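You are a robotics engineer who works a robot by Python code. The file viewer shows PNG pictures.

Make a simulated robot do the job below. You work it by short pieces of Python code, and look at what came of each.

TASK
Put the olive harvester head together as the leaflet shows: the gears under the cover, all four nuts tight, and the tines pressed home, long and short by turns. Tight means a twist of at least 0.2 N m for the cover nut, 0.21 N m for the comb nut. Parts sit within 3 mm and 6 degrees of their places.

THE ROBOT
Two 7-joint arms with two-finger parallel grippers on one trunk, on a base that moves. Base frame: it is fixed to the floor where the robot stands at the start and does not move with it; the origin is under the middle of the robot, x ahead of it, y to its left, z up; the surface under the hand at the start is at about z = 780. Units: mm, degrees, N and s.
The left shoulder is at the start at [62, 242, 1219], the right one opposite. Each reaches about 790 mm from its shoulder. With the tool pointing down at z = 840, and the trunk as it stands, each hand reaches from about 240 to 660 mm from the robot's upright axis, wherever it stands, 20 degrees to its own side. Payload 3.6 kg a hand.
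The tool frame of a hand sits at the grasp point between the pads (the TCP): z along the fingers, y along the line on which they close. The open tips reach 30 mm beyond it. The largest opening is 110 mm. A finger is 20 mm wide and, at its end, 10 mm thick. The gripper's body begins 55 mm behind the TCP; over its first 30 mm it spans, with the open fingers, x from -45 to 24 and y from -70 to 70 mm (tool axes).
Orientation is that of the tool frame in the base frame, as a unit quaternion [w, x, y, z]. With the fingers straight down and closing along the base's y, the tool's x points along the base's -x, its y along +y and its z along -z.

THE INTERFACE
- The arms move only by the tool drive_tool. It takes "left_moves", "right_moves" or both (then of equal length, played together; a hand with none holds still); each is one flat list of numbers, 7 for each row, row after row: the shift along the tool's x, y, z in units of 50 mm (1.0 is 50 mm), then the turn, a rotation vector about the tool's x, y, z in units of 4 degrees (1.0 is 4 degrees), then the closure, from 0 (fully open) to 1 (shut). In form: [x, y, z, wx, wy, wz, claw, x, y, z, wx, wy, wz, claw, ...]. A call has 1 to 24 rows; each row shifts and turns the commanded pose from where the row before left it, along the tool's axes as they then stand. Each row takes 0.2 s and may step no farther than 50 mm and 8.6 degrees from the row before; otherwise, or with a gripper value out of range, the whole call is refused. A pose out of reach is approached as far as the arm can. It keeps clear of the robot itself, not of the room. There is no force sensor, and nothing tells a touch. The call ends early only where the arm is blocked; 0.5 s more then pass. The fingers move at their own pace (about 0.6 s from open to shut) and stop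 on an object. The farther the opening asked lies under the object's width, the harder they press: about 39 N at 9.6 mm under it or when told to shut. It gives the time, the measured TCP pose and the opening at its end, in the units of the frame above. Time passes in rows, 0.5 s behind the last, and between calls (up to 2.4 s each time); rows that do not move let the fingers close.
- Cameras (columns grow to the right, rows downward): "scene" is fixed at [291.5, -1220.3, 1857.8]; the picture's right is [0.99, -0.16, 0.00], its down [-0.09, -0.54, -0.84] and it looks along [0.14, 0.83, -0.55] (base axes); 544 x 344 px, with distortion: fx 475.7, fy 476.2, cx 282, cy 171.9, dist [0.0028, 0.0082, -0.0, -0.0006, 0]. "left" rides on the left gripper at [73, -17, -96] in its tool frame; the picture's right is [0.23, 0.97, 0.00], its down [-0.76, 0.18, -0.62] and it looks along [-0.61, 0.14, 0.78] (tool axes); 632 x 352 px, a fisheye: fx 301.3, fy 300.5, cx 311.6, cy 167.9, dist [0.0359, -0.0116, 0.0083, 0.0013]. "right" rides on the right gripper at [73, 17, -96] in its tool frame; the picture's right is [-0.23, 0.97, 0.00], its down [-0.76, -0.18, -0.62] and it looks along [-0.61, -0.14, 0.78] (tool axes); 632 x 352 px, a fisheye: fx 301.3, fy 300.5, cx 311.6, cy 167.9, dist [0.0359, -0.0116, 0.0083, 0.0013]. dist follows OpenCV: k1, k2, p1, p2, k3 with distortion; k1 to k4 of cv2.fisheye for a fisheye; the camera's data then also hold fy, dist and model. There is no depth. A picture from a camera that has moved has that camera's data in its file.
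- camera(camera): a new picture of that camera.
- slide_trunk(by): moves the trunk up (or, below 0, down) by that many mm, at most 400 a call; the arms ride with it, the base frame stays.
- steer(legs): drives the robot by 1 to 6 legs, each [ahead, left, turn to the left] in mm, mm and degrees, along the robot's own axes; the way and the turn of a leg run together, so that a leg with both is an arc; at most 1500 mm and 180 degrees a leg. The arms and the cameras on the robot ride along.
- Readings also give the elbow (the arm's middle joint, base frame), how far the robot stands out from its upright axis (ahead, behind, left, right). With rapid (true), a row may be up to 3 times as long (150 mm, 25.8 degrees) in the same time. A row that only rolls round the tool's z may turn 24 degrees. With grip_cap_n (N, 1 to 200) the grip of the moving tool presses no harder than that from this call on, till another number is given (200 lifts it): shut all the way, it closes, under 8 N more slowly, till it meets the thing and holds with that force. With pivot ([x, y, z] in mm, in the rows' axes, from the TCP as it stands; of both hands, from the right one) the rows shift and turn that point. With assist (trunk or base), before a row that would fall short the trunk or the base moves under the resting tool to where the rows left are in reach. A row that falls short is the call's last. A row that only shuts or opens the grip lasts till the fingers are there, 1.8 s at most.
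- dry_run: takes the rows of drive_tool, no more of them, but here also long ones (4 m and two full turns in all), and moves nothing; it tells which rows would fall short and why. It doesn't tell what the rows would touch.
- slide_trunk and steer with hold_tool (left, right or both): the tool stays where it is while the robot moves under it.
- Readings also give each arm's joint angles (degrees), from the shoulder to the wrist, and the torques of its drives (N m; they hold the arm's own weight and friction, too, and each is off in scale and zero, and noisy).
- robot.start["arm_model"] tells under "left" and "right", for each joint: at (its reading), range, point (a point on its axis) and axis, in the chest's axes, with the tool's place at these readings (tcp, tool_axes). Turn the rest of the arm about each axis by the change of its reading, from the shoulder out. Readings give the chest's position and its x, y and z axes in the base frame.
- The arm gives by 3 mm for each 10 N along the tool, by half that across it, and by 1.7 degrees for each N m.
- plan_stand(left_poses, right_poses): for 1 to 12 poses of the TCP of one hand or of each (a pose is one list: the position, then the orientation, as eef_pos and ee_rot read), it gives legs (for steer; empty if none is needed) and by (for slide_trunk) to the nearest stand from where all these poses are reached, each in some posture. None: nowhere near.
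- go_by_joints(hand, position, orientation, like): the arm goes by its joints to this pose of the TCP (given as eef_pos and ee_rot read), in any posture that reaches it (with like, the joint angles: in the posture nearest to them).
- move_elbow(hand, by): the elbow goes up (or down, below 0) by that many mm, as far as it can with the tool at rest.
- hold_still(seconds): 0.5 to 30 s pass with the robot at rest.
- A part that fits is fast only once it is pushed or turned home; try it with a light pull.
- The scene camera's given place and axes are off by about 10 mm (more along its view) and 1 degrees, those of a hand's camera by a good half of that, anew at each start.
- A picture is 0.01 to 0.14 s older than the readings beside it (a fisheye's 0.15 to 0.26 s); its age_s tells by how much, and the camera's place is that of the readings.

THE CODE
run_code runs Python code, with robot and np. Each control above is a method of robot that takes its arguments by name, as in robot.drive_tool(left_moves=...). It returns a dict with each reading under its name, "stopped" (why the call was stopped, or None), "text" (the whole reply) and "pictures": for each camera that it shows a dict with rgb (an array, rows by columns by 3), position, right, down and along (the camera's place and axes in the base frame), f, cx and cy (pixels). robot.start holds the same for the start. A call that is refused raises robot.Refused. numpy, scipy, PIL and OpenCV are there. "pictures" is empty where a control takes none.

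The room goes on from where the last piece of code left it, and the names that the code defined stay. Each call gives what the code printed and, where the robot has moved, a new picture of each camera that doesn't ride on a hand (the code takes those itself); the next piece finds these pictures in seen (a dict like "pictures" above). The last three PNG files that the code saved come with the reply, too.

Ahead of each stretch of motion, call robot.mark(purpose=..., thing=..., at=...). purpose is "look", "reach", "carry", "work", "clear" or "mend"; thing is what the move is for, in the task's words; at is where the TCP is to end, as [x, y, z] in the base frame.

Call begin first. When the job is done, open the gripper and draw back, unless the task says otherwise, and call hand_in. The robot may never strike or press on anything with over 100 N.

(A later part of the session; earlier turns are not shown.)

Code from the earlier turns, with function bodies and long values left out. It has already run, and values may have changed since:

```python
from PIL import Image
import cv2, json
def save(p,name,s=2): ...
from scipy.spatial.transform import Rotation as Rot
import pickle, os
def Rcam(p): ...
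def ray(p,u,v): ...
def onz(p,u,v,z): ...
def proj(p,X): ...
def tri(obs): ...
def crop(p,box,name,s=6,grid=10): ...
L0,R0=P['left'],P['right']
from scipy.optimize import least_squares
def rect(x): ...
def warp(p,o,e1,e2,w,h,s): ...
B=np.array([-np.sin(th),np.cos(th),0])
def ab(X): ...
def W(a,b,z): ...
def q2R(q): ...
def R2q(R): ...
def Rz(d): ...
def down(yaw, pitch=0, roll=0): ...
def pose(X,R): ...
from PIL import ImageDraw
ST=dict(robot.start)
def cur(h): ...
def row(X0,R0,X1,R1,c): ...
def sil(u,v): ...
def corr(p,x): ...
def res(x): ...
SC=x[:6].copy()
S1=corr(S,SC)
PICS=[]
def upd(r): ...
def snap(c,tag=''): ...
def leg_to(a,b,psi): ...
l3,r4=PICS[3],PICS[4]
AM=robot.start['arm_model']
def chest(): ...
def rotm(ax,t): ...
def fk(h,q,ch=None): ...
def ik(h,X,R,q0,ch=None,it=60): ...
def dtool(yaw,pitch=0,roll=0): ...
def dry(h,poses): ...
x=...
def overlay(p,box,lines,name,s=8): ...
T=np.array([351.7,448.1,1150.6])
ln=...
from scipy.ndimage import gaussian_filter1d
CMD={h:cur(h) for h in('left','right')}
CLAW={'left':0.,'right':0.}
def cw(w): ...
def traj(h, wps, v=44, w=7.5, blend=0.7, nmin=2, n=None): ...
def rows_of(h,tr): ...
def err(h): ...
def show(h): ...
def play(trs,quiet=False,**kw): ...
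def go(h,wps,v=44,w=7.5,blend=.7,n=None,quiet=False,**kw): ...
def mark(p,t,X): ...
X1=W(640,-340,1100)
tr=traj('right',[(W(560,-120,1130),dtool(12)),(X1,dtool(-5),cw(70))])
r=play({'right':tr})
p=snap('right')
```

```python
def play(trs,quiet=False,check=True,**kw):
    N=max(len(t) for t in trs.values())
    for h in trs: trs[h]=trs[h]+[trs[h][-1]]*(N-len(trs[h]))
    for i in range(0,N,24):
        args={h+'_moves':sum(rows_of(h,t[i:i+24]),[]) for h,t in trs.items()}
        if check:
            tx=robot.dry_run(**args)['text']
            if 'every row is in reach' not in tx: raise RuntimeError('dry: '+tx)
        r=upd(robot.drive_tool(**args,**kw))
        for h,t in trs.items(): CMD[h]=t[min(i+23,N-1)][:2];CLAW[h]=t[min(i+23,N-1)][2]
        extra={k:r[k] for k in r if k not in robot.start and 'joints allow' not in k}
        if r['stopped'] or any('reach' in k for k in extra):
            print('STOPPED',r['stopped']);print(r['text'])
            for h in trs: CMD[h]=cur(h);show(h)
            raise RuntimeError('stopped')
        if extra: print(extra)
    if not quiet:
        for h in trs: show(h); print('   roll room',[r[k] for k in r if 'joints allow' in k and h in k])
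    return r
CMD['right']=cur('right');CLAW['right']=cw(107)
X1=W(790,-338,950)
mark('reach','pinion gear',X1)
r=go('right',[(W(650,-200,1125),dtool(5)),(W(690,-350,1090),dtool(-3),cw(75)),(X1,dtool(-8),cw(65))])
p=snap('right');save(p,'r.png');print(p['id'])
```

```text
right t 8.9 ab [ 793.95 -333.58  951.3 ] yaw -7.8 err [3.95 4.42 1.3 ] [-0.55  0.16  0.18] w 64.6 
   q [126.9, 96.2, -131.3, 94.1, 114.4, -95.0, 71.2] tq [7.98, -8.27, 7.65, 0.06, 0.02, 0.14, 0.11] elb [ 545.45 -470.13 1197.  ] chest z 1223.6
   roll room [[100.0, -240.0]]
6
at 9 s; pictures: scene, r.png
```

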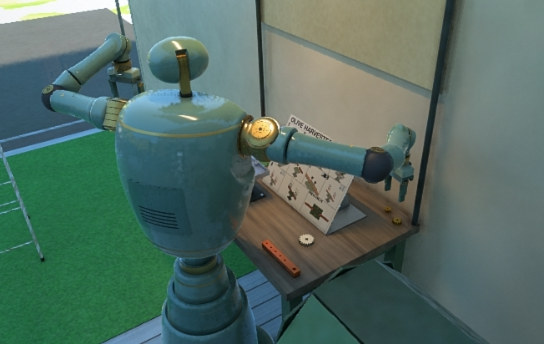

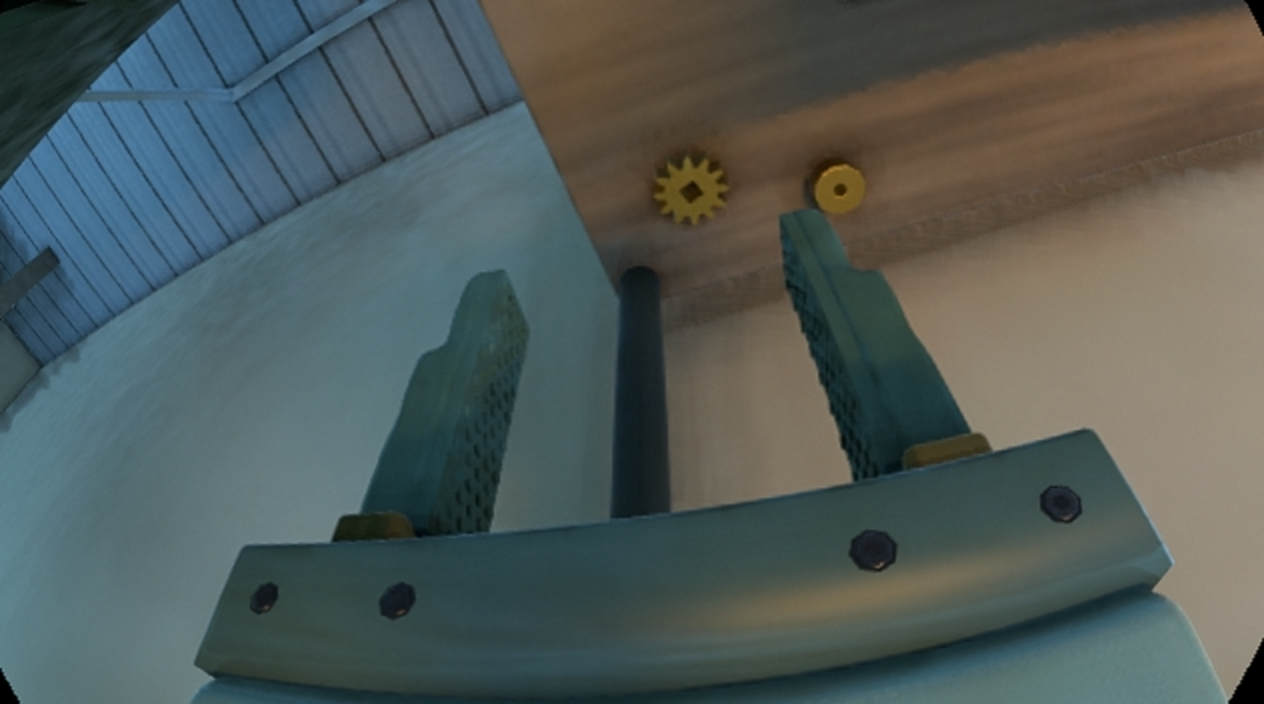

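```python
MC={'left':x[6:12]*0,'right':np.zeros(6),'scene':SC.copy()}
MC['left']=np.array([-.63,2.9,-1.71,-.15,-.19,-.39]);MC['right']=np.array([.29,-2.89,1.69,.05,-.21,-.18])
PN={}
def cp(i):
    p=PICS[i] if isinstance(i,(int,np.integer)) else i
    q=corr(p,MC[p['cam']])
    return q
def warpp(p,c,e1,e2,half,s):
    g=np.arange(-int(half*s),int(half*s)+1)/s; gx,gy=np.meshgrid(g,g)
    uv=proj(p,c+gx[...,None]*e1+gy[...,None]*e2).astype(np.float32)
    ok=(uv[...,0].min()>1)&(uv[...,1].min()>1)&(uv[...,0].max()<630)&(uv[...,1].max()<350)
    return cv2.remap(cv2.cvtColor(p['rgb'],cv2.COLOR_RGB2GRAY).astype(np.float32),uv[...,0],uv[...,1],cv2.INTER_CUBIC),ok
def hp(a,s): return cv2.GaussianBlur(a,(0,0),.9*s)-cv2.GaussianBlur(a,(0,0),5*s)
def match(pr,po,c,e1,e2,half=13,sr=8,s=2):
    a,ok=warpp(pr,c,e1,e2,half+sr,s);b,ok2=warpp(po,c,e1,e2,half+sr,s)
    if not(ok and ok2): return None
    m=int(sr*s);a=hp(a,s)[m:-m,m:-m];b=hp(b,s)
    gx,gy=np.gradient(a);ev=np.linalg.eigvalsh([[np.mean(gx*gx),np.mean(gx*gy)],[np.mean(gx*gy),np.mean(gy*gy)]])
    if ev[0]<.5 or ev[0]<.2*ev[1]: return None
    r=cv2.matchTemplate(b,a,cv2.TM_CCOEFF_NORMED);j,i=np.unravel_index(r.argmax(),r.shape)
    if min(i,j)<1 or max(i,j)>r.shape[0]-2 or r[j,i]<.86: return None
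    di=.5*(r[j,i-1]-r[j,i+1])/(r[j,i-1]-2*r[j,i]+r[j,i+1]);dj=.5*(r[j-1,i]-r[j+1,i])/(r[j-1,i]-2*r[j,i]+r[j+1,i])
    return proj(po,c+(i+di-m)/s*e1+(j+dj-m)/s*e2)
LO=W(589,186,790);Lu=-B;Lv=(W(736,186,1048)-LO)/297
def leafobs(ids):
    O={};cs={i:cp(i) for i in ids}
    for u in range(20,410,19):
        for v in range(20,285,19):
            c=LO+Lu*u+Lv*v;best={}
            for ref in ids[:2]:
                o={}
                for i in ids:
                    if i!=ref:
                        m=match(cs[ref],cs[i],c,Lu,Lv)
                        if m is not None:o[i]=tuple(m)
                if o: o[ref]=tuple(proj(cs[ref],c))
                if len(o)>len(best):best=o
            if best:O[f'lf{u}_{v}']=best
    return O
LFO=leafobs([5,4,2,1]);print(len(LFO),{i:sum(i in o for o in LFO.values()) for i in (1,2,4,5)})
crop(PICS[5],(430,0,632,160),'a.png',7)
crop(PICS[6],(300,60,450,160),'b.png',9)
crop(PICS[3],(0,0,160,170),'c.png',6)
```

```text
134 {1: 25, 2: 53, 4: 100, 5: 134}
at 9 s; pictures: a.png, b.png, c.png
```

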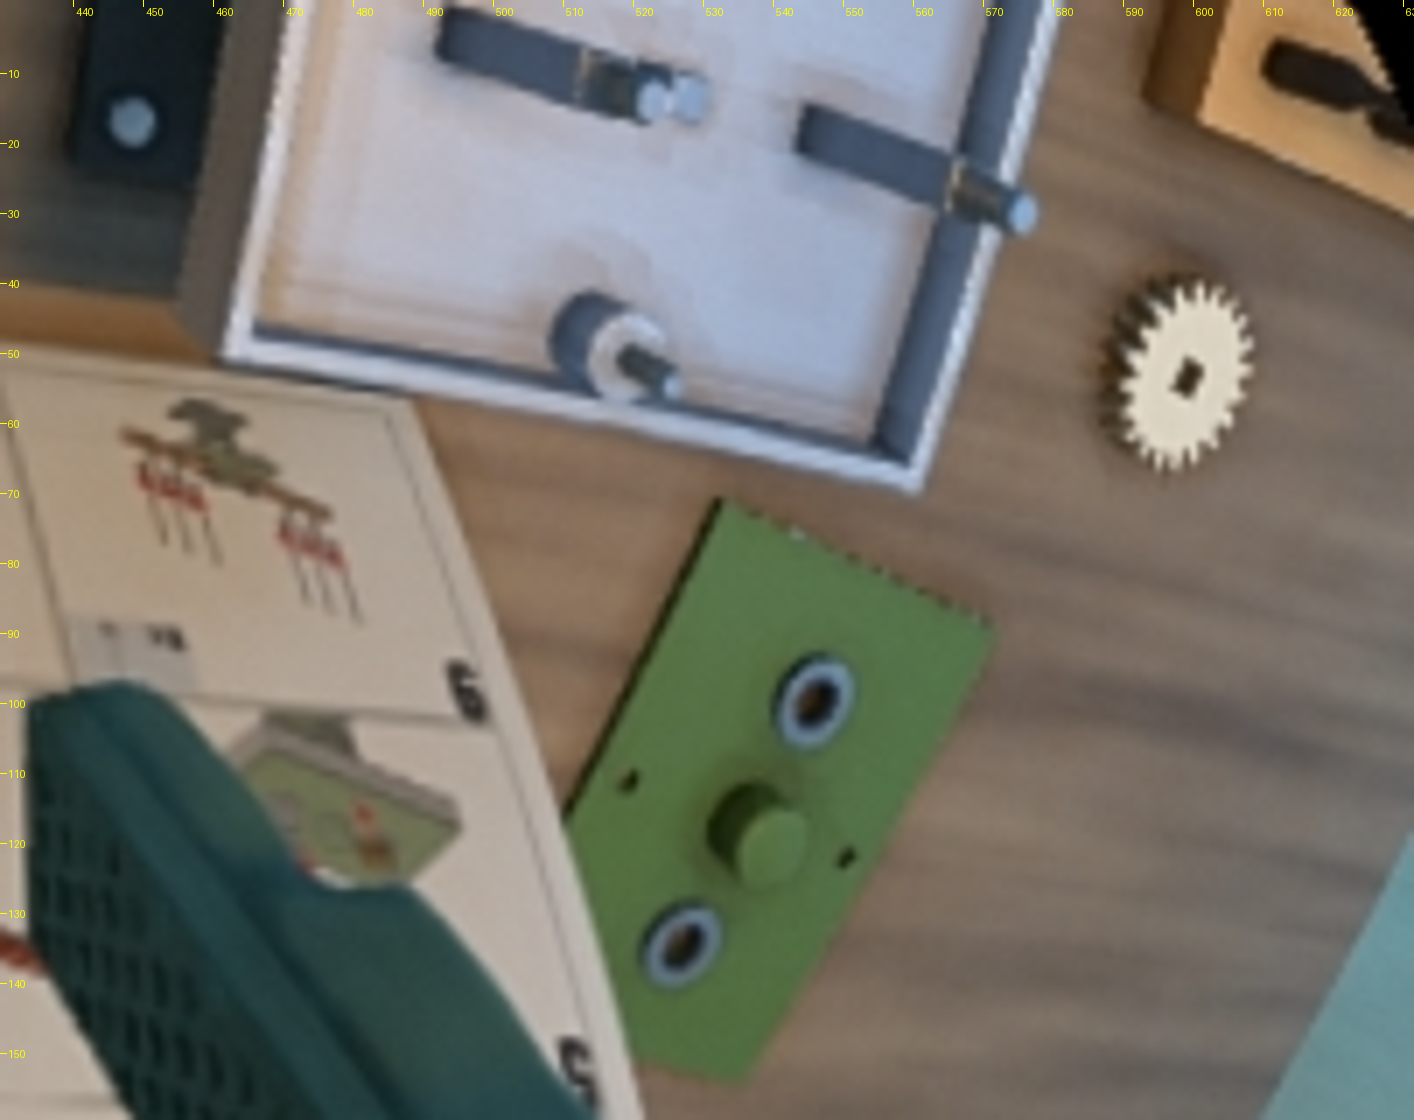

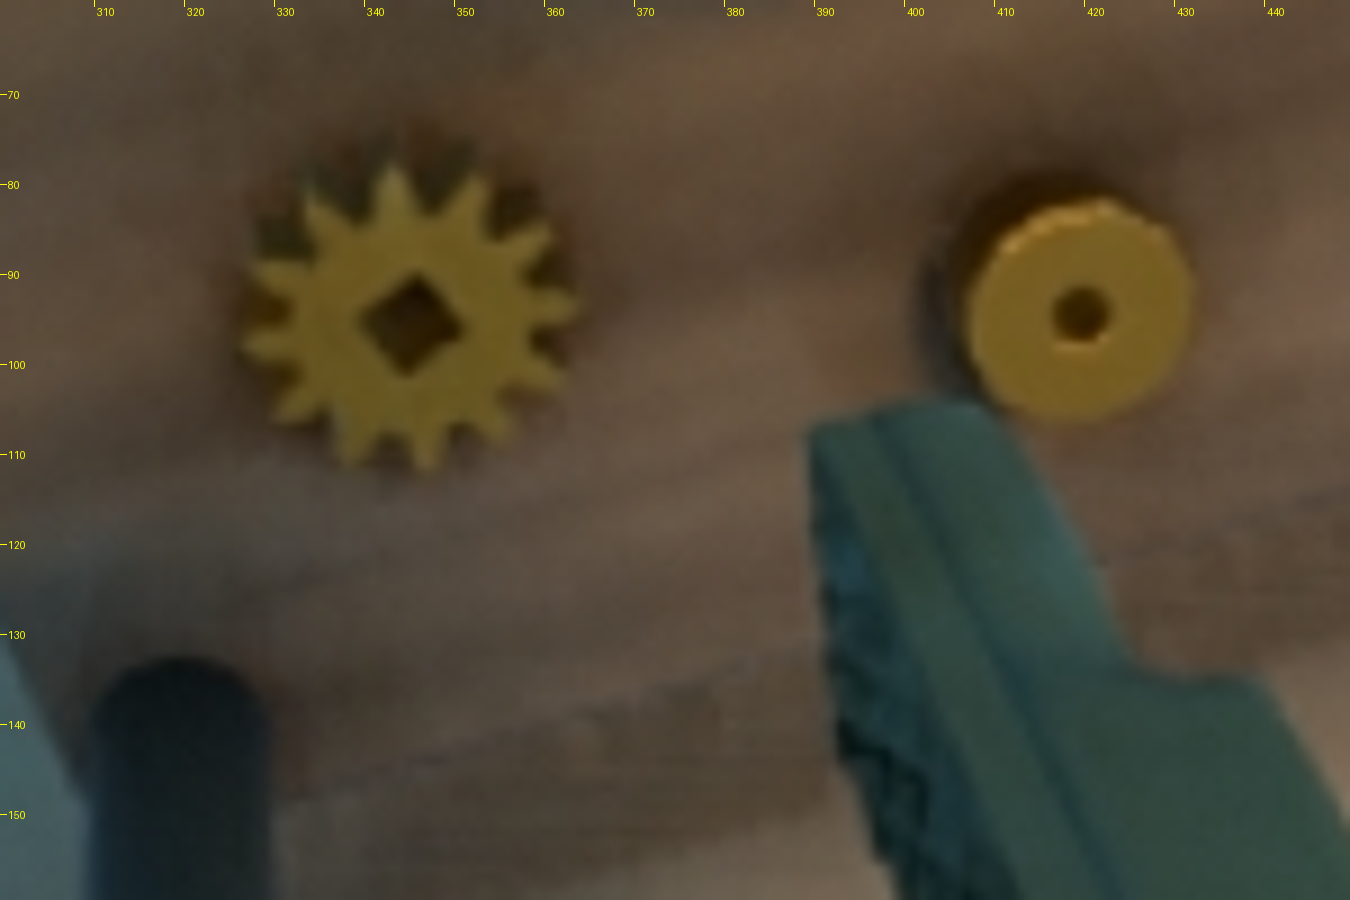

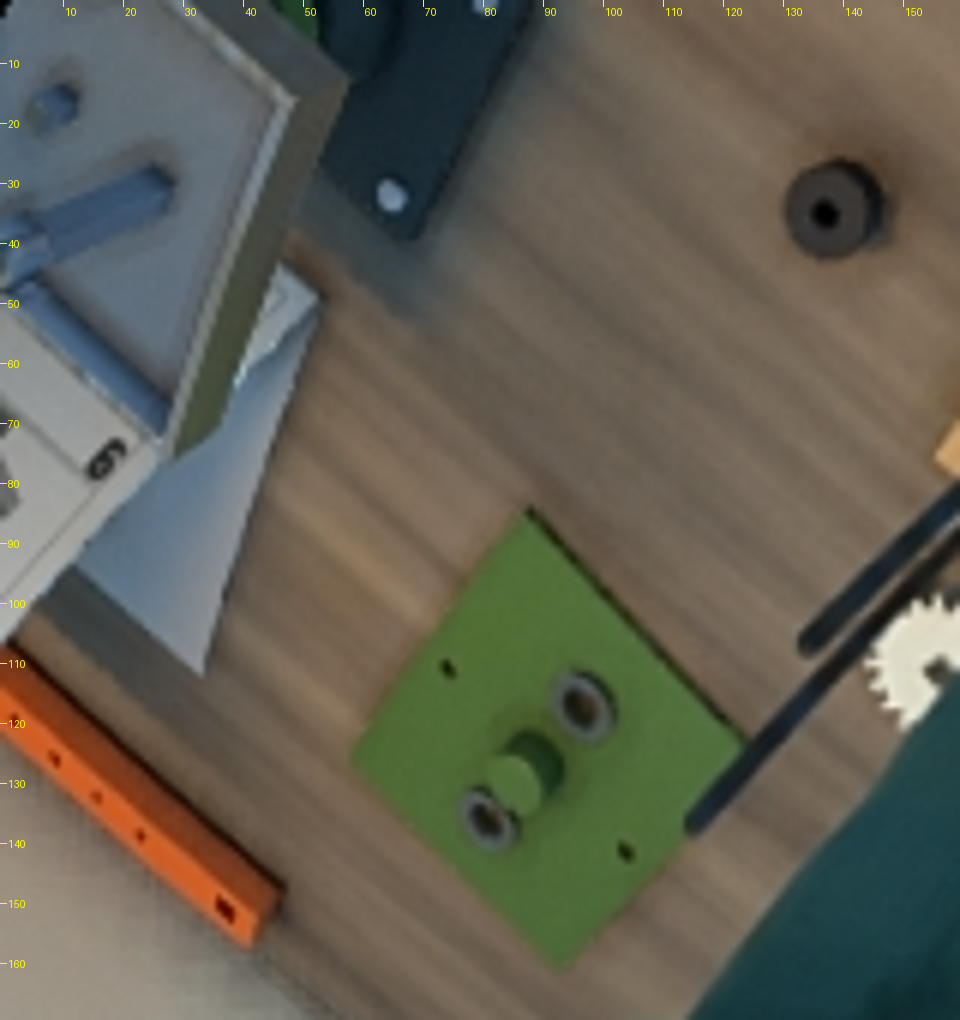

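```python
MO={'shL':{5:(575.5,29.9),4:(341.6,96.9),1:(241.6,38.8),2:(622.8,36.4)},
'shR':{5:(522.6,14.2),4:(263.1,68.5),1:(173.5,58.1)},
'mot':{5:(528.1,13.8),4:(304.5,68.5),3:(7.5,18.2),1:(216.9,37.6),2:(577.8,39.1)},
'stB':{5:(525.2,54.2),1:(226.4,78.1),2:(590.2,72.6)},
'stF':{4:(321.6,31.5),2:(579.1,8.9)},
'hc1':{1:(143.4,12.8),2:(522.4,25.5),0:(241.5,183.2)},
'hc2':{5:(460.9,50.9),4:(222.4,91.6),1:(177.8,96.2),2:(544.1,102.6),0:(269,170)},
'hc3':{5:(561.1,69.8),4:(348.4,135.2),3:(26.7,75.7),1:(294.5,69.8),2:(622.4,52.6)},
'hc4':{4:(396.2,48.1),3:(48.7,16.2)},
'b1':{2:(497.1,9.6),0:(244.5,200.6)},'b2':{5:(448.2,16.8),2:(512.6,50.6),0:(261.3,194.2)},
'gear2':{5:(599.2,53.4),1:(431.2,10.8)},
'gear1':{0:(306,238.4),1:(74.6,92.2),2:(345.6,141.8)},
'cvA':{5:(546.4,99.8),3:(96.5,117.3),1:(376.8,85.2),4:(377.3,161.5)},
'cvB':{5:(527.1,134.5),3:(80.8,135.8),2:(616.4,81.6),1:(373.3,125.8),4:(351.5,189.8)},
'cvR':{5:(519.4,111.1),3:(74,110.8),2:(601.1,70.5),1:(347.8,105.8),4:(343.3,165)},
'cvL':{5:(550.4,121.9),3:(103.8,141.5),1:(400.8,105.6),4:(383,185.2)},
'knob':{5:(539.6,120.2),3:(85,130),2:(621.6,65.5),0:(263,156.7)},
'cvc':{5:(532.9,70.5),4:(363.5,128.4),3:(87.3,84.8)},
'nutk2':{3:(137.2,35),4:(437,54.8),0:(211.8,175.3)},
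'bar2':{3:(37,150.8),1:(336.2,193.8),4:(284.3,227)},
'bar1':{0:(293.8,268.6),1:(16.8,58),2:(249.8,127.2)},
'pin':{0:(396.6,219.5),6:(345.2,95.6)},'nuty2':{0:(387,207.9),6:(419.6,94.6)},
}
from scipy.sparse import lil_matrix
def BA(O,sig,extra=None,pn=(.35,.07),verbose=True):
    ids=sorted({i for o in O.values() for i in o});nm=list(O);cams=['scene','left','right']
    pts=np.array([tri([(cp(i),*uv) for i,uv in O[n].items()])[0] for n in nm])
    x0=np.r_[np.concatenate([MC[c] for c in cams]),np.zeros(6*len(ids)),pts.ravel()];off=18+6*len(ids)
    by={i:([k for k,n in enumerate(nm) if i in O[n]]) for i in ids}
    UV={i:np.array([O[nm[k]][i] for k in by[i]]) for i in ids};SG={i:np.array([sig(nm[k],i) for k in by[i]])[:,None] for i in ids}
    def res(x):
        X=x[off:].reshape(-1,3);r=[]
        for j,i in enumerate(ids):
            c=cams.index(PICS[i]['cam']);p=corr(PICS[i],x[6*c:6*c+6]+x[18+6*j:24+6*j]);r.append(((proj(p,X[by[i]])-UV[i])/SG[i]).ravel())
        r+=[x[:6]/[10,10,20,1,1,1],x[6:18]/np.tile([4,4,4,.5,.5,.5],2),x[18:off]/np.tile([pn[0]]*3+[pn[1]]*3,len(ids))]
        if extra: r.append(extra(x[6:12],x[12:18],dict(zip(nm,X))))
        return np.concatenate(r)
    o=least_squares(res,x0,loss='soft_l1',x_scale='jac',max_nfev=25);x=o.x
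    cov=np.linalg.inv(o.jac.T@o.jac);sd=np.sqrt(np.diag(cov))
    X=dict(zip(nm,x[off:].reshape(-1,3)))
    if verbose:
        print('rms',o.fun.std());print(x[:18].reshape(3,6));print(sd[:18].reshape(3,6))
        for j,i in enumerate(ids): print(i,x[18+6*j:24+6*j])
    return {c:x[6*k:6*k+6] for k,c in enumerate(cams)},X,{i:x[18+6*j:24+6*j] for j,i in enumerate(ids)}
sig=lambda n,i:(.25 if n.startswith('lf') else .5)*(1.5 if i==0 else 1)
mc,PT,pn=BA({**MO,**LFO},sig)
for n in MO: print(n,ab(PT[n]),[np.round(proj(corr(PICS[i],mc[PICS[i]['cam']]+pn[i]),PT[n])-uv,1).tolist() for i,uv in MO[n].items()])
MC.update(mc)
```

```text
rms 1.0702316210271527
[[ 4.6   3.4  -7.59  0.96 -0.83  0.45]
 [ 5.85  2.43 -6.3  -0.04  0.23 -0.36]
 [ 0.04 -2.83  2.32  0.13 -0.22 -0.33]]
[[ 9.71  9.89 10.01  0.34  0.31  0.48]
 [ 2.4   2.97  3.61  0.23  0.23  0.22]
 [ 1.6   2.93  3.51  0.26  0.26  0.23]]
0 [ 0.01  0.   -0.    0.   -0.01  0.  ]
1 [ 0.06 -0.13 -0.02  0.03  0.12  0.05]
2 [ 0.15 -0.73 -0.18  0.28  0.26 -0.23]
3 [-0.06  0.15 -0.01 -0.02 -0.02 -0.06]
4 [-0.68 -0.14 -0.17  0.14 -0.35  0.16]
5 [ 0.07  0.63  0.86 -0.11  0.11 -0.09]
6 [-0.02  0.03  0.01 -0.01 -0.   -0.  ]
shL [491.43 196.66 943.05] [[-0.4, 0.3], [0.6, 0.2], [-0.4, -0.4], [-0.0, 0.2]]
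shR [491.67 115.11 943.85] [[-0.2, -0.1], [0.4, 0.1], [-0.3, 0.1]]
mot [492.39 155.95 898.48] [[-1.0, -0.3], [0.3, -0.4], [-1.2, 0.0], [0.4, 0.7], [0.4, -0.1]]
stB [539.68 156.6  913.98] [[-0.4, 0.0], [0.0, -0.4], [0.5, 0.2]]
stF [444.32 155.3  914.12] [[0.0, -0.0], [-0.0, 0.0]]
hc1 [432.3   75.07 901.13] [[0.0, 0.4], [-0.1, -0.4], [0.2, -3.0]]
hc2 [552.53  76.31 900.41] [[0.4, -0.4], [-0.3, 0.4], [0.1, 0.4], [-0.3, -0.3], [0.1, 0.4]]
hc3 [551.39 236.72 902.32] [[-0.2, -0.1], [0.1, 0.4], [0.5, 0.4], [-1.2, -0.4], [0.1, 0.1]]
hc4 [430.49 236.25 901.57] [[-0.0, -0.1], [-0.0, 0.1]]
b1 [452.87 105.16 782.78] [[-0.0, 0.0], [-0.2, 0.0]]
b2 [532.24 107.64 778.44] [[0.2, -0.0], [-0.1, 0.1], [0.2, 0.4]]
gear2 [528.49 454.42 779.93] [[0.1, -0.3], [0.0, 0.2]]
gear1 [ 516.11 -218.2   784.76] [[0.4, 0.6], [-0.3, 0.0], [0.2, -0.1]]
cvA [646.03 354.51 779.61] [[-0.1, -0.2], [-0.2, 0.1], [0.2, -0.1], [-0.2, 0.0]]
cvB [726.58 341.76 779.35] [[0.1, -0.4], [-0.1, 0.2], [-0.1, 0.2], [0.2, 0.1], [-0.1, -0.2]]
cvR [678.75 300.48 776.67] [[0.2, -0.2], [0.0, 0.1], [0.0, 0.5], [0.3, -0.0], [-0.3, -0.3]]
cvL [694.37 395.67 776.25] [[0.2, 0.0], [-0.0, -0.0], [0.2, 0.1], [-0.4, -0.3]]
knob [686.06 348.07 790.95] [[0.3, -0.1], [0.3, -0.2], [-0.2, 1.3], [-0.2, -1.1]]
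cvc [596.45 300.78 773.6 ] [[-0.0, 0.1], [0.1, 0.2], [0.0, -0.4]]
nutk2 [427.15 340.27 785.41] [[-0.0, 0.2], [-0.1, -0.1], [-0.4, -0.0]]
bar2 [869.27 251.44 793.29] [[-0.1, -0.1], [0.2, -0.2], [-0.2, 0.1]]
bar1 [ 392.24 -323.67  795.3 ] [[0.5, 0.1], [-0.2, 0.1], [0.1, -0.2]]
pin [ 837.44 -323.49  794.99] [[-0.7, 0.2], [-0.0, 0.1]]
nuty2 [ 855.1  -258.49  800.98] [[-0.1, -0.1], [-0.0, 0.0]]
at 9 s; pictures: none, as the robot has not moved
```

```python
def BA2(O,sig,grp,intr=0.,gs=(3,.3),pn=(.35,.07),extra=None,verbose=True,mprior=None):
    ids=sorted({i for o in O.values() for i in o});nm=list(O);cams=['scene','left','right'];G=max(grp(i) for i in ids)+1
    pts=np.array([tri([(cp(i),*uv) for i,uv in O[n].items()])[0] for n in nm])
    o1=18+6*len(ids);o2=o1+3*G;off=o2+8
    x0=np.r_[np.concatenate([MC[c] for c in cams]),np.zeros(off-18),pts.ravel()]
    by={i:([k for k,n in enumerate(nm) if i in O[n]]) for i in ids}
    UV={i:np.array([O[nm[k]][i] for k in by[i]]) for i in ids};SG={i:np.array([sig(nm[k],i) for k in by[i]])[:,None] for i in ids}
    def mk(x,j,i):
        c=cams.index(PICS[i]['cam']);p=corr(PICS[i],x[6*c:6*c+6]+x[18+6*j:24+6*j])
        if c:
            g=x[o1+3*grp(i):o1+3*grp(i)+3];Rg=Rz(g[2]);pv=np.array([180,25,0.]);p['position']=pv+Rg@(p['position']-pv)+[g[0],g[1],0]
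            for k in('right','down','along'):p[k]=Rg@p[k]
            t=x[o2+4*(c-1):o2+4*c];p['f']+=t[0];p['fy']+=t[0];p['cx']+=t[1];p['cy']+=t[2];p['dist']=p['dist']+[t[3]*.005,0,0,0]
        return p
    def res(x):
        X=x[off:].reshape(-1,3);r=[]
        for j,i in enumerate(ids): r.append(((proj(mk(x,j,i),X[by[i]])-UV[i])/SG[i]).ravel())
        gsig=np.tile([gs[0],gs[0],gs[1]],G).astype(float);gsig[:3]=1e-3
        r+=[x[:6]/[10,10,20,1,1,1],x[6:18]/np.tile([4,4,4,.5,.5,.5],2),x[18:o1]/np.tile([pn[0]]*3+[pn[1]]*3,len(ids)),x[o1:o2]/gsig,x[o2:off]/max(intr,1e-3)]
        if extra: r.append(extra(x[6:12],x[12:18],dict(zip(nm,X))))
        return np.concatenate(r)
    o=least_squares(res,x0,loss='soft_l1',x_scale='jac',max_nfev=40);x=o.x
    X=dict(zip(nm,x[off:].reshape(-1,3)));CP={i:mk(x,j,i) for j,i in enumerate(ids)}
    if verbose:
        print('cost',o.cost,'n',len(o.fun));print(x[:18].reshape(3,6));print('grp',x[o1:o2],'intr',x[o2:off])
        for j,i in enumerate(ids): print(i,x[18+6*j:24+6*j],'res %.2f'%np.median(np.linalg.norm(proj(CP[i],x[off:].reshape(-1,3)[by[i]])-UV[i],axis=1)))
    return {c:x[6*k:6*k+6] for k,c in enumerate(cams)},X,CP
O={**MO,**LFO}
# drop gross outliers
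def maxres(n): return max(np.linalg.norm(proj(corr(PICS[i],mc[PICS[i]['cam']]+pn[i]),PT[n])-uv) for i,uv in O[n].items())
bad=[n for n in LFO if maxres(n)>1];print(len(bad))
O={n:o for n,o in O.items() if n not in bad}
grp=lambda i:0 if i<3 else 1
for kw in (dict(gs=(.01,.001)),dict(),dict(intr=3.)):
    m2,P2,CP=BA2(O,sig,grp,**kw);print([ab(P2[n]) for n in('mot','gear1','gear2','pin')])
```

```text
2
cost 46.30893752403305 n 846
[[-1.06  1.47 -7.06  0.79 -0.74  1.24]
 [-2.92 -0.55 -5.48  0.19 -0.04  0.16]
 [-2.38 -8.28 -0.12  0.47 -0.59  0.05]]
grp [-0. -0.  0.  0.  0. -0.] intr [-0. -0.  0. -0. -0.  0.  0. -0.]
0 [-0.  0. -0.  0. -0.  0.] res 0.32
1 [-0.02  0.02  0.06 -0.01  0.03  0.01] res 0.09
2 [-0.03 -0.11 -0.12  0.01  0.01 -0.08] res 0.07
3 [-0.   -0.02 -0.09  0.01 -0.03 -0.  ] res 0.20
4 [-0.03 -0.04  0.05  0.03 -0.45  0.28] res 0.05
5 [ 0.05  0.11  0.06 -0.04  0.07 -0.02] res 0.05
6 [-0.    0.01  0.   -0.   -0.   -0.  ] res 0.03
[array([485.79, 149.74, 901.24]), array([ 505.21, -220.34,  787.21]), array([523.86, 442.97, 784.34]), array([ 832.17, -324.79,  787.07])]
cost 44.80557793279915 n 846
[[-0.25  1.45 -9.48  0.83 -0.7   1.13]
 [-0.03  1.57 -3.52  0.19 -0.01  0.12]
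 [ 0.22 -6.78  1.11  0.5  -0.54 -0.03]]
grp [-0.    0.    0.    2.42  0.11 -0.12] intr [-0. -0.  0. -0. -0.  0.  0. -0.]
0 [-0.  0. -0.  0. -0.  0.] res 0.31
1 [-0.02  0.04  0.06 -0.01  0.02  0.01] res 0.09
2 [-0.02 -0.07 -0.06  0.01 -0.   -0.03] res 0.07
3 [ 0.02 -0.03 -0.09  0.01 -0.02 -0.01] res 0.24
4 [-0.03 -0.01  0.06  0.02 -0.4   0.25] res 0.04
5 [ 0.05  0.04  0.01 -0.02  0.13 -0.05] res 0.05
6 [-0.    0.01  0.   -0.    0.   -0.  ] res 0.03
[array([489.43, 151.71, 900.21]), array([ 509.11, -219.45,  785.84]), array([527.31, 445.45, 783.49]), array([ 836.15, -325.12,  787.66])]
cost 40.86904356609121 n 846
[[-0.9  -0.71 -9.76  0.81 -0.71  0.99]
 [-1.73  1.11 -2.66  0.07  0.2  -0.06]
 [ 0.59 -5.47  0.88  0.13 -0.56 -0.03]]
grp [-0.    0.    0.    2.57 -0.7  -0.01] intr [-1.39 -1.    0.32 -1.05 -0.87  0.23  2.08 -0.19]
0 [-0. -0. -0.  0. -0.  0.] res 0.35
1 [-0.06  0.01 -0.01 -0.   -0.02  0.01] res 0.10
2 [ 0.06 -0.11  0.04  0.02 -0.   -0.05] res 0.08
3 [ 0.05  0.   -0.01  0.01  0.02 -0.02] res 0.19
4 [-0.05 -0.04  0.05  0.03 -0.25  0.11] res 0.05
5 [-0.    0.12 -0.08 -0.05  0.16 -0.02] res 0.05
6 [ 0. -0. -0.  0.  0. -0.] res 0.03
[array([488.56, 151.95, 901.9 ]), array([ 508.9 , -219.32,  787.48]), array([524.84, 446.67, 784.67]), array([ 835.99, -324.49,  790.8 ])]
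at 9 s; pictures: none, as the robot has not moved
```

```python
MOUNT={}
def toolpose(p):
    # tool pose from the camera data (more digits than the quaternion)
    return np.array(p['tcp']),Rcam(p)@MOUNT[p['cam']][1].T
for h,sg in(('left',-1),('right',1)):
    Rs=[q2R(p['q']).T@Rcam(p) for p in PICS if p['cam']==h];ts=[q2R(p['q']).T@(p['position']-p['tcp']) for p in PICS if p['cam']==h]
    print(h,np.array(ts),[np.round(r[:,2],4).tolist() for r in Rs])
    MOUNT[h]=(np.mean(ts,0),Rot.from_matrix(Rs).mean().as_matrix())
def toolcam(p,mcv=None):
    q=dict(p);t,R=MOUNT[p['cam']];q['position']=t;q['right'],q['down'],q['along']=R.T
    return corr(q,MC[p['cam']] if mcv is None else mcv)
def finger_lines(w):
    L=[]
    for s in(1,-1):
        y=s*w/2;L.append(([[10,y,-30],[10,y,30],[-10,y,30],[-10,y,-30]],'red'));L.append(([[10,y,30],[10,y+s*10,30],[10,y+s*10,10]],'yellow'))
    return L
grp=lambda i:{3:1,4:2}.get(i,0)
m2,P2,CP=BA2(O,sig,grp,gs=(5,1));print([ab(P2[n]) for n in('mot','gear1','gear2','pin')])
MC.update(m2)
overlay(toolcam(PICS[6]),(190,90,470,270),finger_lines(64.6),'a.png',5)
overlay(toolcam(PICS[2]),(150,85,520,270),finger_lines(110),'b.png',4)
overlay(toolcam(PICS[1]),(130,70,500,250),finger_lines(110),'c.png',4)
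```

```text
left [[ 72.41 -18.01 -95.78]
 [ 70.52 -16.95 -96.49]] [[-0.6054, 0.1406, 0.7833], [-0.6078, 0.1432, 0.7811]]
right [[ 71.47  14.75 -94.43]
 [ 74.03  16.55 -95.  ]
 [ 73.05  17.69 -95.3 ]
 [ 74.68  14.71 -96.04]] [[-0.6061, -0.1406, 0.7828], [-0.6062, -0.1413, 0.7827], [-0.6065, -0.1423, 0.7823], [-0.6064, -0.141, 0.7825]]
cost 37.224323350873036 n 849
[[-0.27  0.06 -2.96  0.83 -0.8   0.97]
 [-3.35  0.01 -5.14  0.29  0.09 -0.06]
 [-0.77 -6.39  0.54  0.58 -0.43 -0.24]]
grp [ 0.    0.    0.    0.77 -2.54 -0.01 -1.46 -0.47 -0.6 ] intr [-0. -0.  0. -0. -0.  0. -0. -0.]
0 [-0.  0. -0.  0. -0.  0.] res 0.31
1 [-0.01 -0.02  0.02  0.    0.02  0.01] res 0.09
2 [ 0.02 -0.01 -0.09 -0.01  0.   -0.02] res 0.07
3 [-0.01  0.02 -0.05  0.   -0.01 -0.01] res 0.20
4 [ 0.    0.01 -0.02  0.05 -0.08 -0.04] res 0.05
5 [-0.03 -0.03  0.12 -0.02  0.05  0.08] res 0.05
6 [ 0.  0.  0. -0.  0. -0.] res 0.03
[array([485.74, 150.12, 903.2 ]), array([ 506.46, -218.12,  789.63]), array([522.1 , 441.62, 787.18]), array([ 831.67, -322.99,  792.58])]
at 9 s; pictures: a.png, b.png, c.png
```

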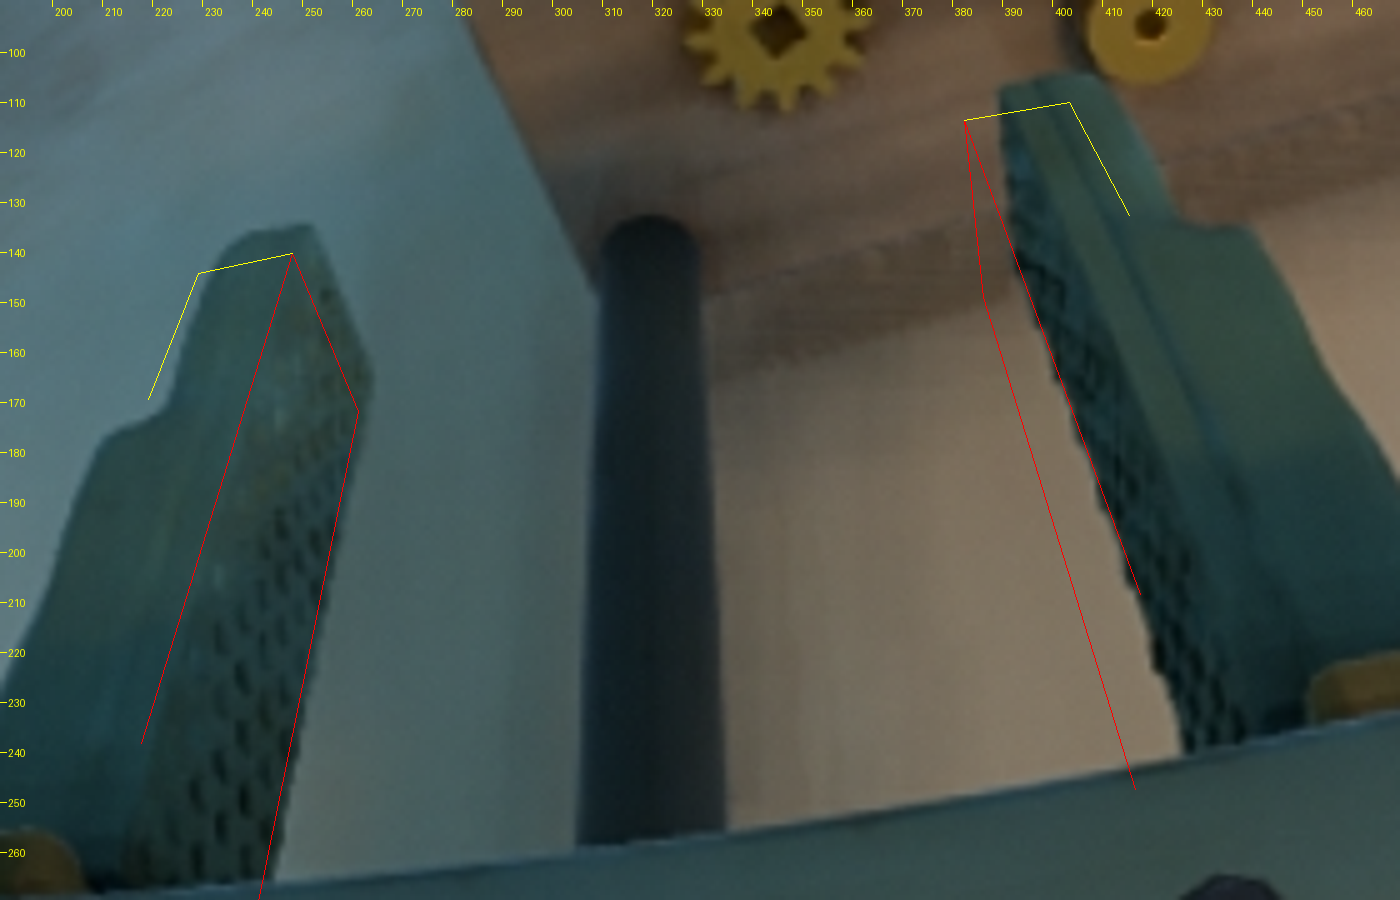

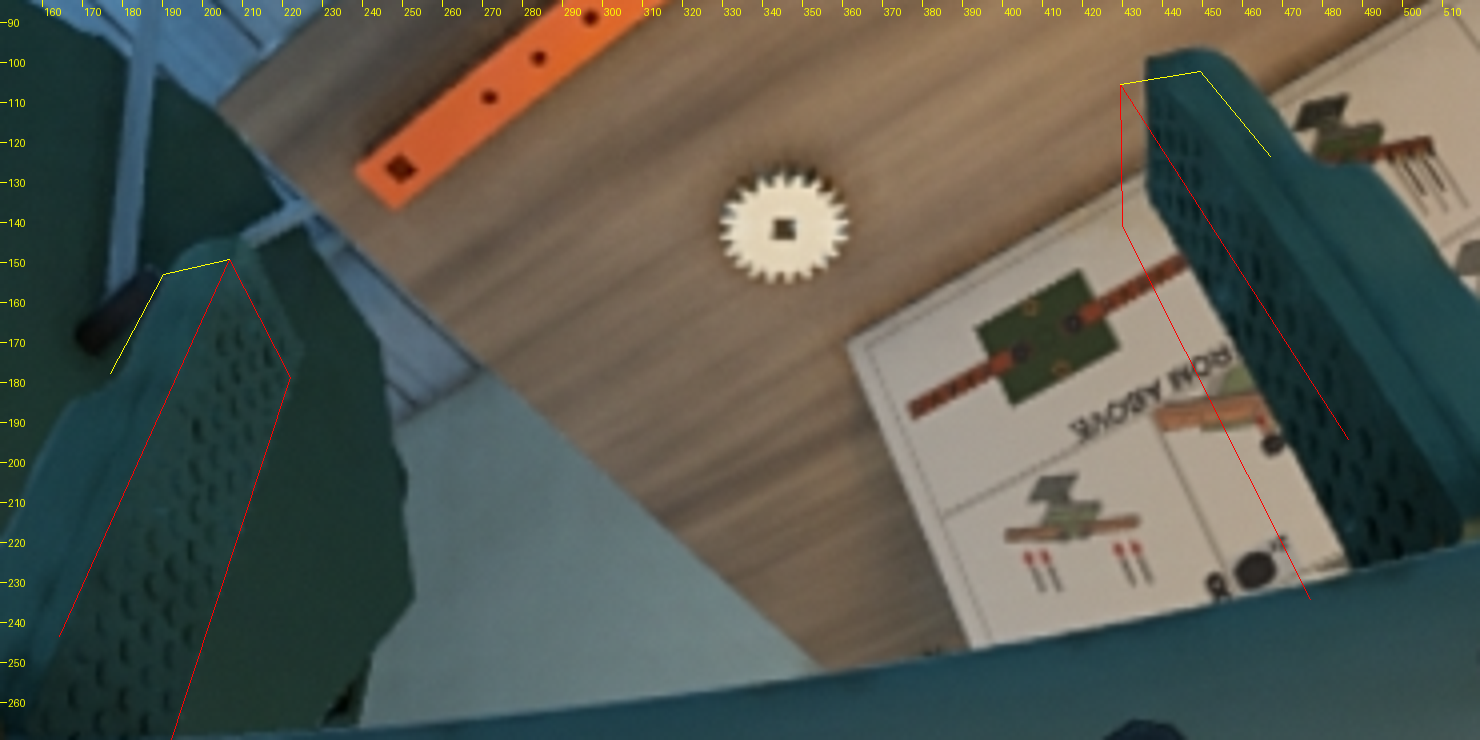

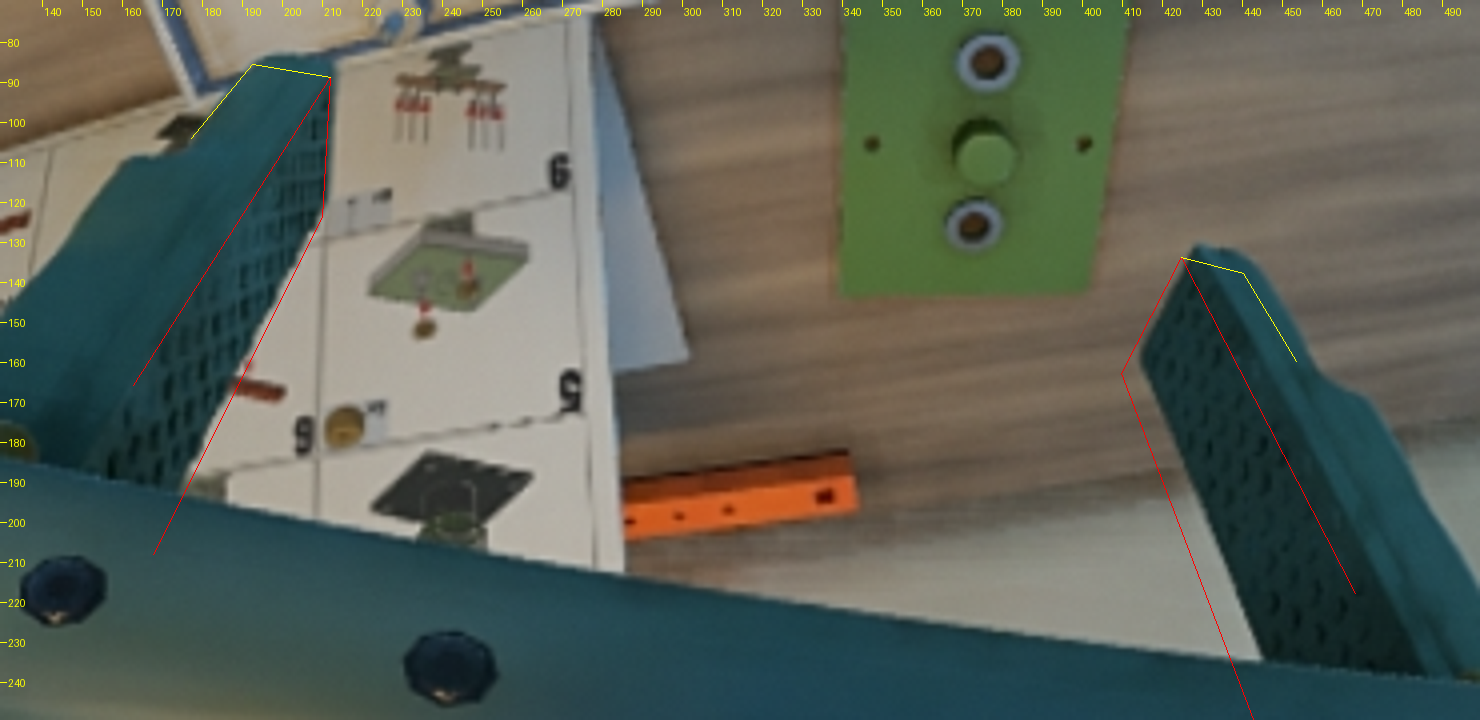

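```python
for i in range(2):
  for h in('left','right'):
    r=robot.camera(camera=h);p=r['pictures'][h];print(h,p['position'],p['along'],r.get(h+'_eef_pos'),r.get('t'),list(r.keys())[:6])
for p in PICS:
    if p['cam']!='scene':print(p['id'],p['cam'],p['position'],p['tcp'],p['q'],p['age_s'])
l7=snap('left');r8=snap('right')
print(np.abs(l7['rgb'].astype(int)-PICS[3]['rgb']).mean())
def multi(items,name,s=12):
    ims=[]
    for p,box in items: crop(p,box,'_t.png',s,5); ims.append(Image.open('_t.png').copy())
    os.remove('_t.png')
    im=Image.new('RGB',(sum(i.width for i in ims),max(i.height for i in ims)));x=0
    for i in ims: im.paste(i,(x,0));x+=i.width
    im.save(name)
multi([(PICS[4],(195,135,235,185)),(PICS[5],(425,90,460,145)),(PICS[6],(235,125,275,180))],'a.png',13)
multi([(PICS[3],(185,75,225,130)),(PICS[3],(405,122,445,175))],'b.png',14)
```

```text
left [ -50.7  483.7 1246.6] [ 0.18  0.6  -0.78] None None ['stopped', 'text', 'taken', 'pictures']
right [ 784.9   19.3 1047.3] [ 0.62  0.03 -0.78] None None ['stopped', 'text', 'taken', 'pictures']
left [ -50.7  483.7 1246.6] [ 0.18  0.6  -0.78] None None ['stopped', 'text', 'taken', 'pictures']
right [ 784.9   19.3 1047.3] [ 0.62  0.03 -0.78] None None ['stopped', 'text', 'taken', 'pictures']
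1 left [ 279.1  429.9 1246.2] [ 351.7  448.1 1150.6] [0.001, 0.0, 1.0, 0.001] 0.165
2 right [ 276.1   21.6 1218.9] [ 347.6    6.8 1124.5] [0.0, -0.001, 1.0, -0.001] 0.224
3 left [ -50.7  484.2 1246.5] [ -30.1  553.6 1149.9] [-0.001, -0.499, 0.867, 0.0] 0.169
4 right [ 299.5  273.9 1219.6] [ 351.   329.6 1124.6] [0.0, -0.499, 0.867, 0.0] 0.229
5 right [ 469.6  110.1 1226.1] [ 537.7  141.9 1130.8] [0.0, -0.331, 0.944, 0.0] 0.209
6 right [ 784.9   19.3 1047.3] [860.8  25.7 951.3] [0.0, -0.145, 0.989, -0.005] 0.212
4.8957269490794015
at 9 s; pictures: a.png, b.png
```

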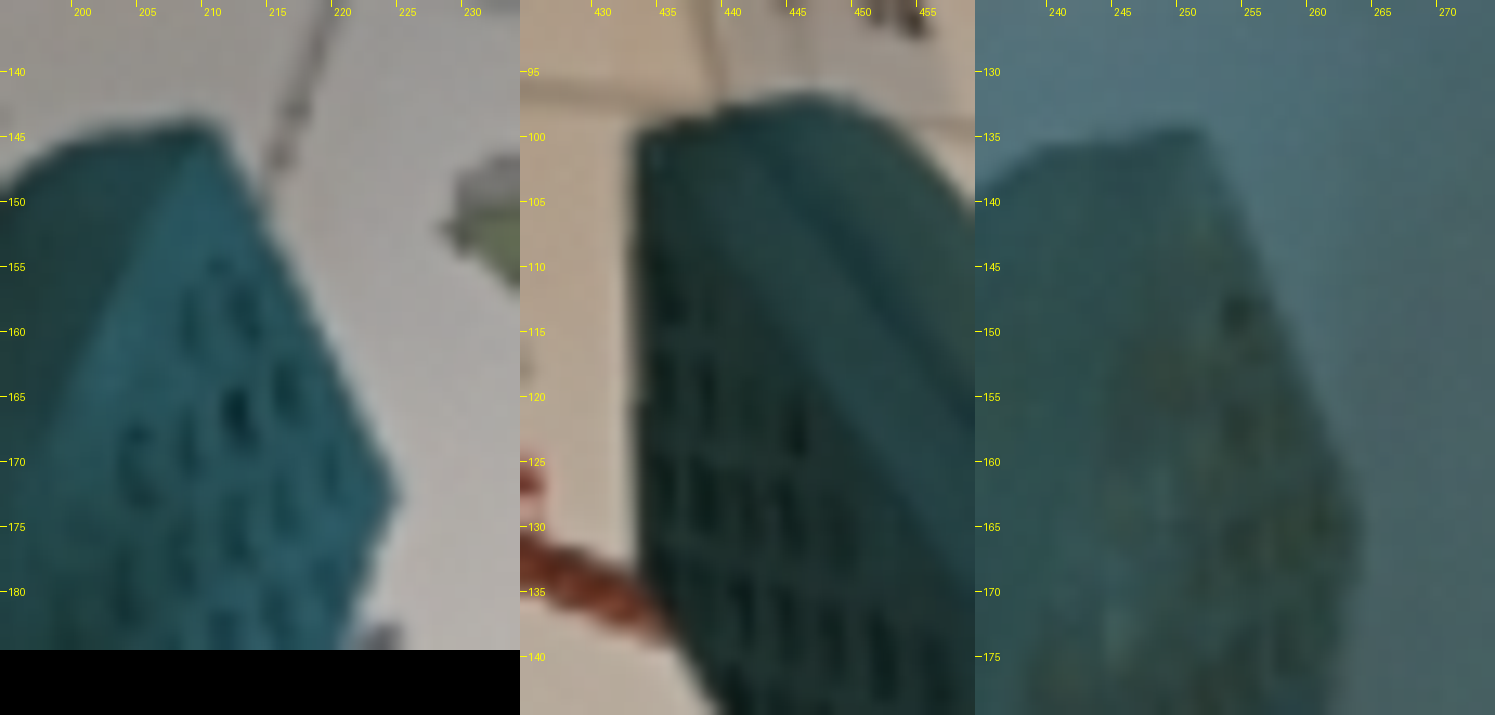

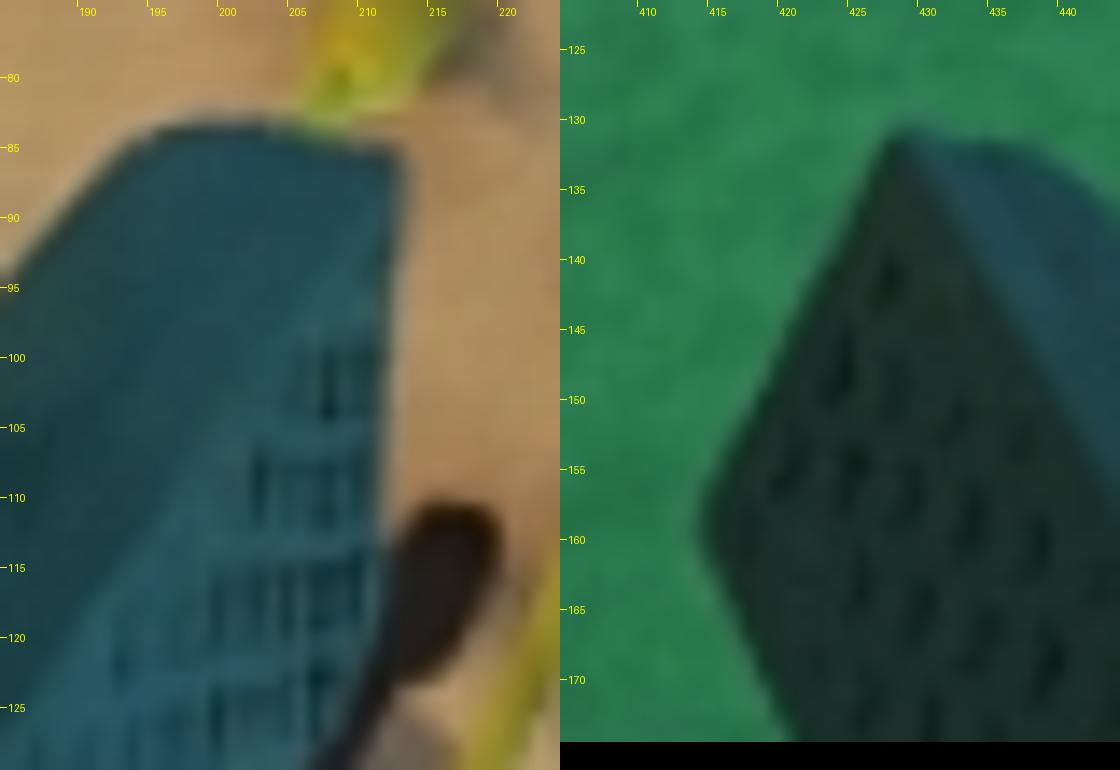

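```python
MOUNT['left']=(np.array([73,-17,-96.]),MOUNT['left'][1]);MOUNT['right']=(np.array([73,17,-96.]),MOUNT['right'][1])
FO={'right':[((10,-55.05,30),(210.5,143.7)),((-10,-55.05,30),(225.3,172.5)),((10,53.45,30),(433.2,99.4)),((-10,53.45,30),(433.6,133.5)),((10,-32.3,30),(251.8,134.2)),((-10,-32.3,30),(264.6,164.5)),((10,32.3,30),(389.3,106.3))],
'left':[((10,-55,30),(213.4,85.2)),((-10,-55,30),(211.3,119.5)),((10,55,30),(428.3,130.3)),((-10,55,30),(414,159))]}
def fres(ml,mr,X=None,s=.6):
    r=[]
    for h,m,p in(('left',ml,PICS[1]),('right',mr,PICS[2])):
        c=toolcam(p,m); r.append((proj(c,np.array([f[0] for f in FO[h]]))-np.array([f[1] for f in FO[h]])).ravel()/s)
    return np.concatenate(r)
for n in ['nutk2','cvA','cvB','cvR','cvL','cvc','knob','hc4','hc3','bar2']: pass
m2,P2,CP=BA2(O,sig,grp,gs=(5,1),extra=fres);print(fres(m2['left'],m2['right'],s=1).reshape(-1,2).T)
for n in MO: print(n,ab(P2[n]))
MC.update(m2);PT=P2
```

```text
cost 54.11055169342286 n 871
[[ 2.62  2.19 -8.33  0.79 -0.73  1.06]
 [-5.35  3.04 -2.31  0.36  0.05  0.02]
 [-4.32 -3.76  3.41  0.65 -0.47 -0.18]]
grp [ 0.    0.    0.   -0.18 -5.2   0.   -2.68 -2.03 -0.61] intr [-0. -0.  0. -0. -0. -0.  0.  0.]
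0 [ 0.  0. -0.  0. -0.  0.] res 0.34
1 [ 0.16 -0.06 -0.    0.01  0.05  0.  ] res 0.09
2 [ 0.97  0.04  0.12 -0.04  0.03 -0.01] res 0.08
3 [-0.    0.02 -0.05  0.   -0.02 -0.01] res 0.18
4 [ 0.    0.02 -0.04  0.06 -0.07 -0.04] res 0.05
5 [-0.75 -0.24 -0.18  0.02  0.02  0.07] res 0.05
6 [-0.    0.01  0.   -0.   -0.   -0.  ] res 0.03
[[ 0.15 -0.06  0.06 -0.76 -0.33  0.16 -0.16 -0.08  0.39  0.76 -0.69]
 [-0.99  0.68 -0.28  0.77 -0.65  1.08 -0.66  1.56 -0.74  1.45 -0.02]]
shL [488.71 186.96 944.98]
shR [488.37 106.82 945.75]
mot [489.17 147.24 900.53]
stB [535.77 147.   915.91]
stF [441.83 147.15 915.72]
hc1 [429.02  67.55 903.6 ]
hc2 [547.75  67.91 902.09]
hc3 [548.03 226.2  903.95]
hc4 [428.87 226.9  904.29]
b1 [449.33  97.85 785.36]
b2 [526.81  98.68 782.34]
gear2 [526.01 440.46 783.67]
gear1 [ 509.3  -223.21  786.26]
cvA [641.16 340.97 782.31]
cvB [720.55 327.73 781.61]
cvR [672.92 287.48 779.45]
cvL [689.12 381.14 778.5 ]
knob [680.24 334.27 793.52]
cvc [591.66 288.35 777.09]
nutk2 [425.55 328.72 790.27]
bar2 [861.36 237.66 793.59]
bar1 [ 385.89 -327.    796.61]
pin [ 835.3  -327.94  788.45]
nuty2 [ 854.6  -261.6   792.65]
at 9 s; pictures: none, as the robot has not moved
```

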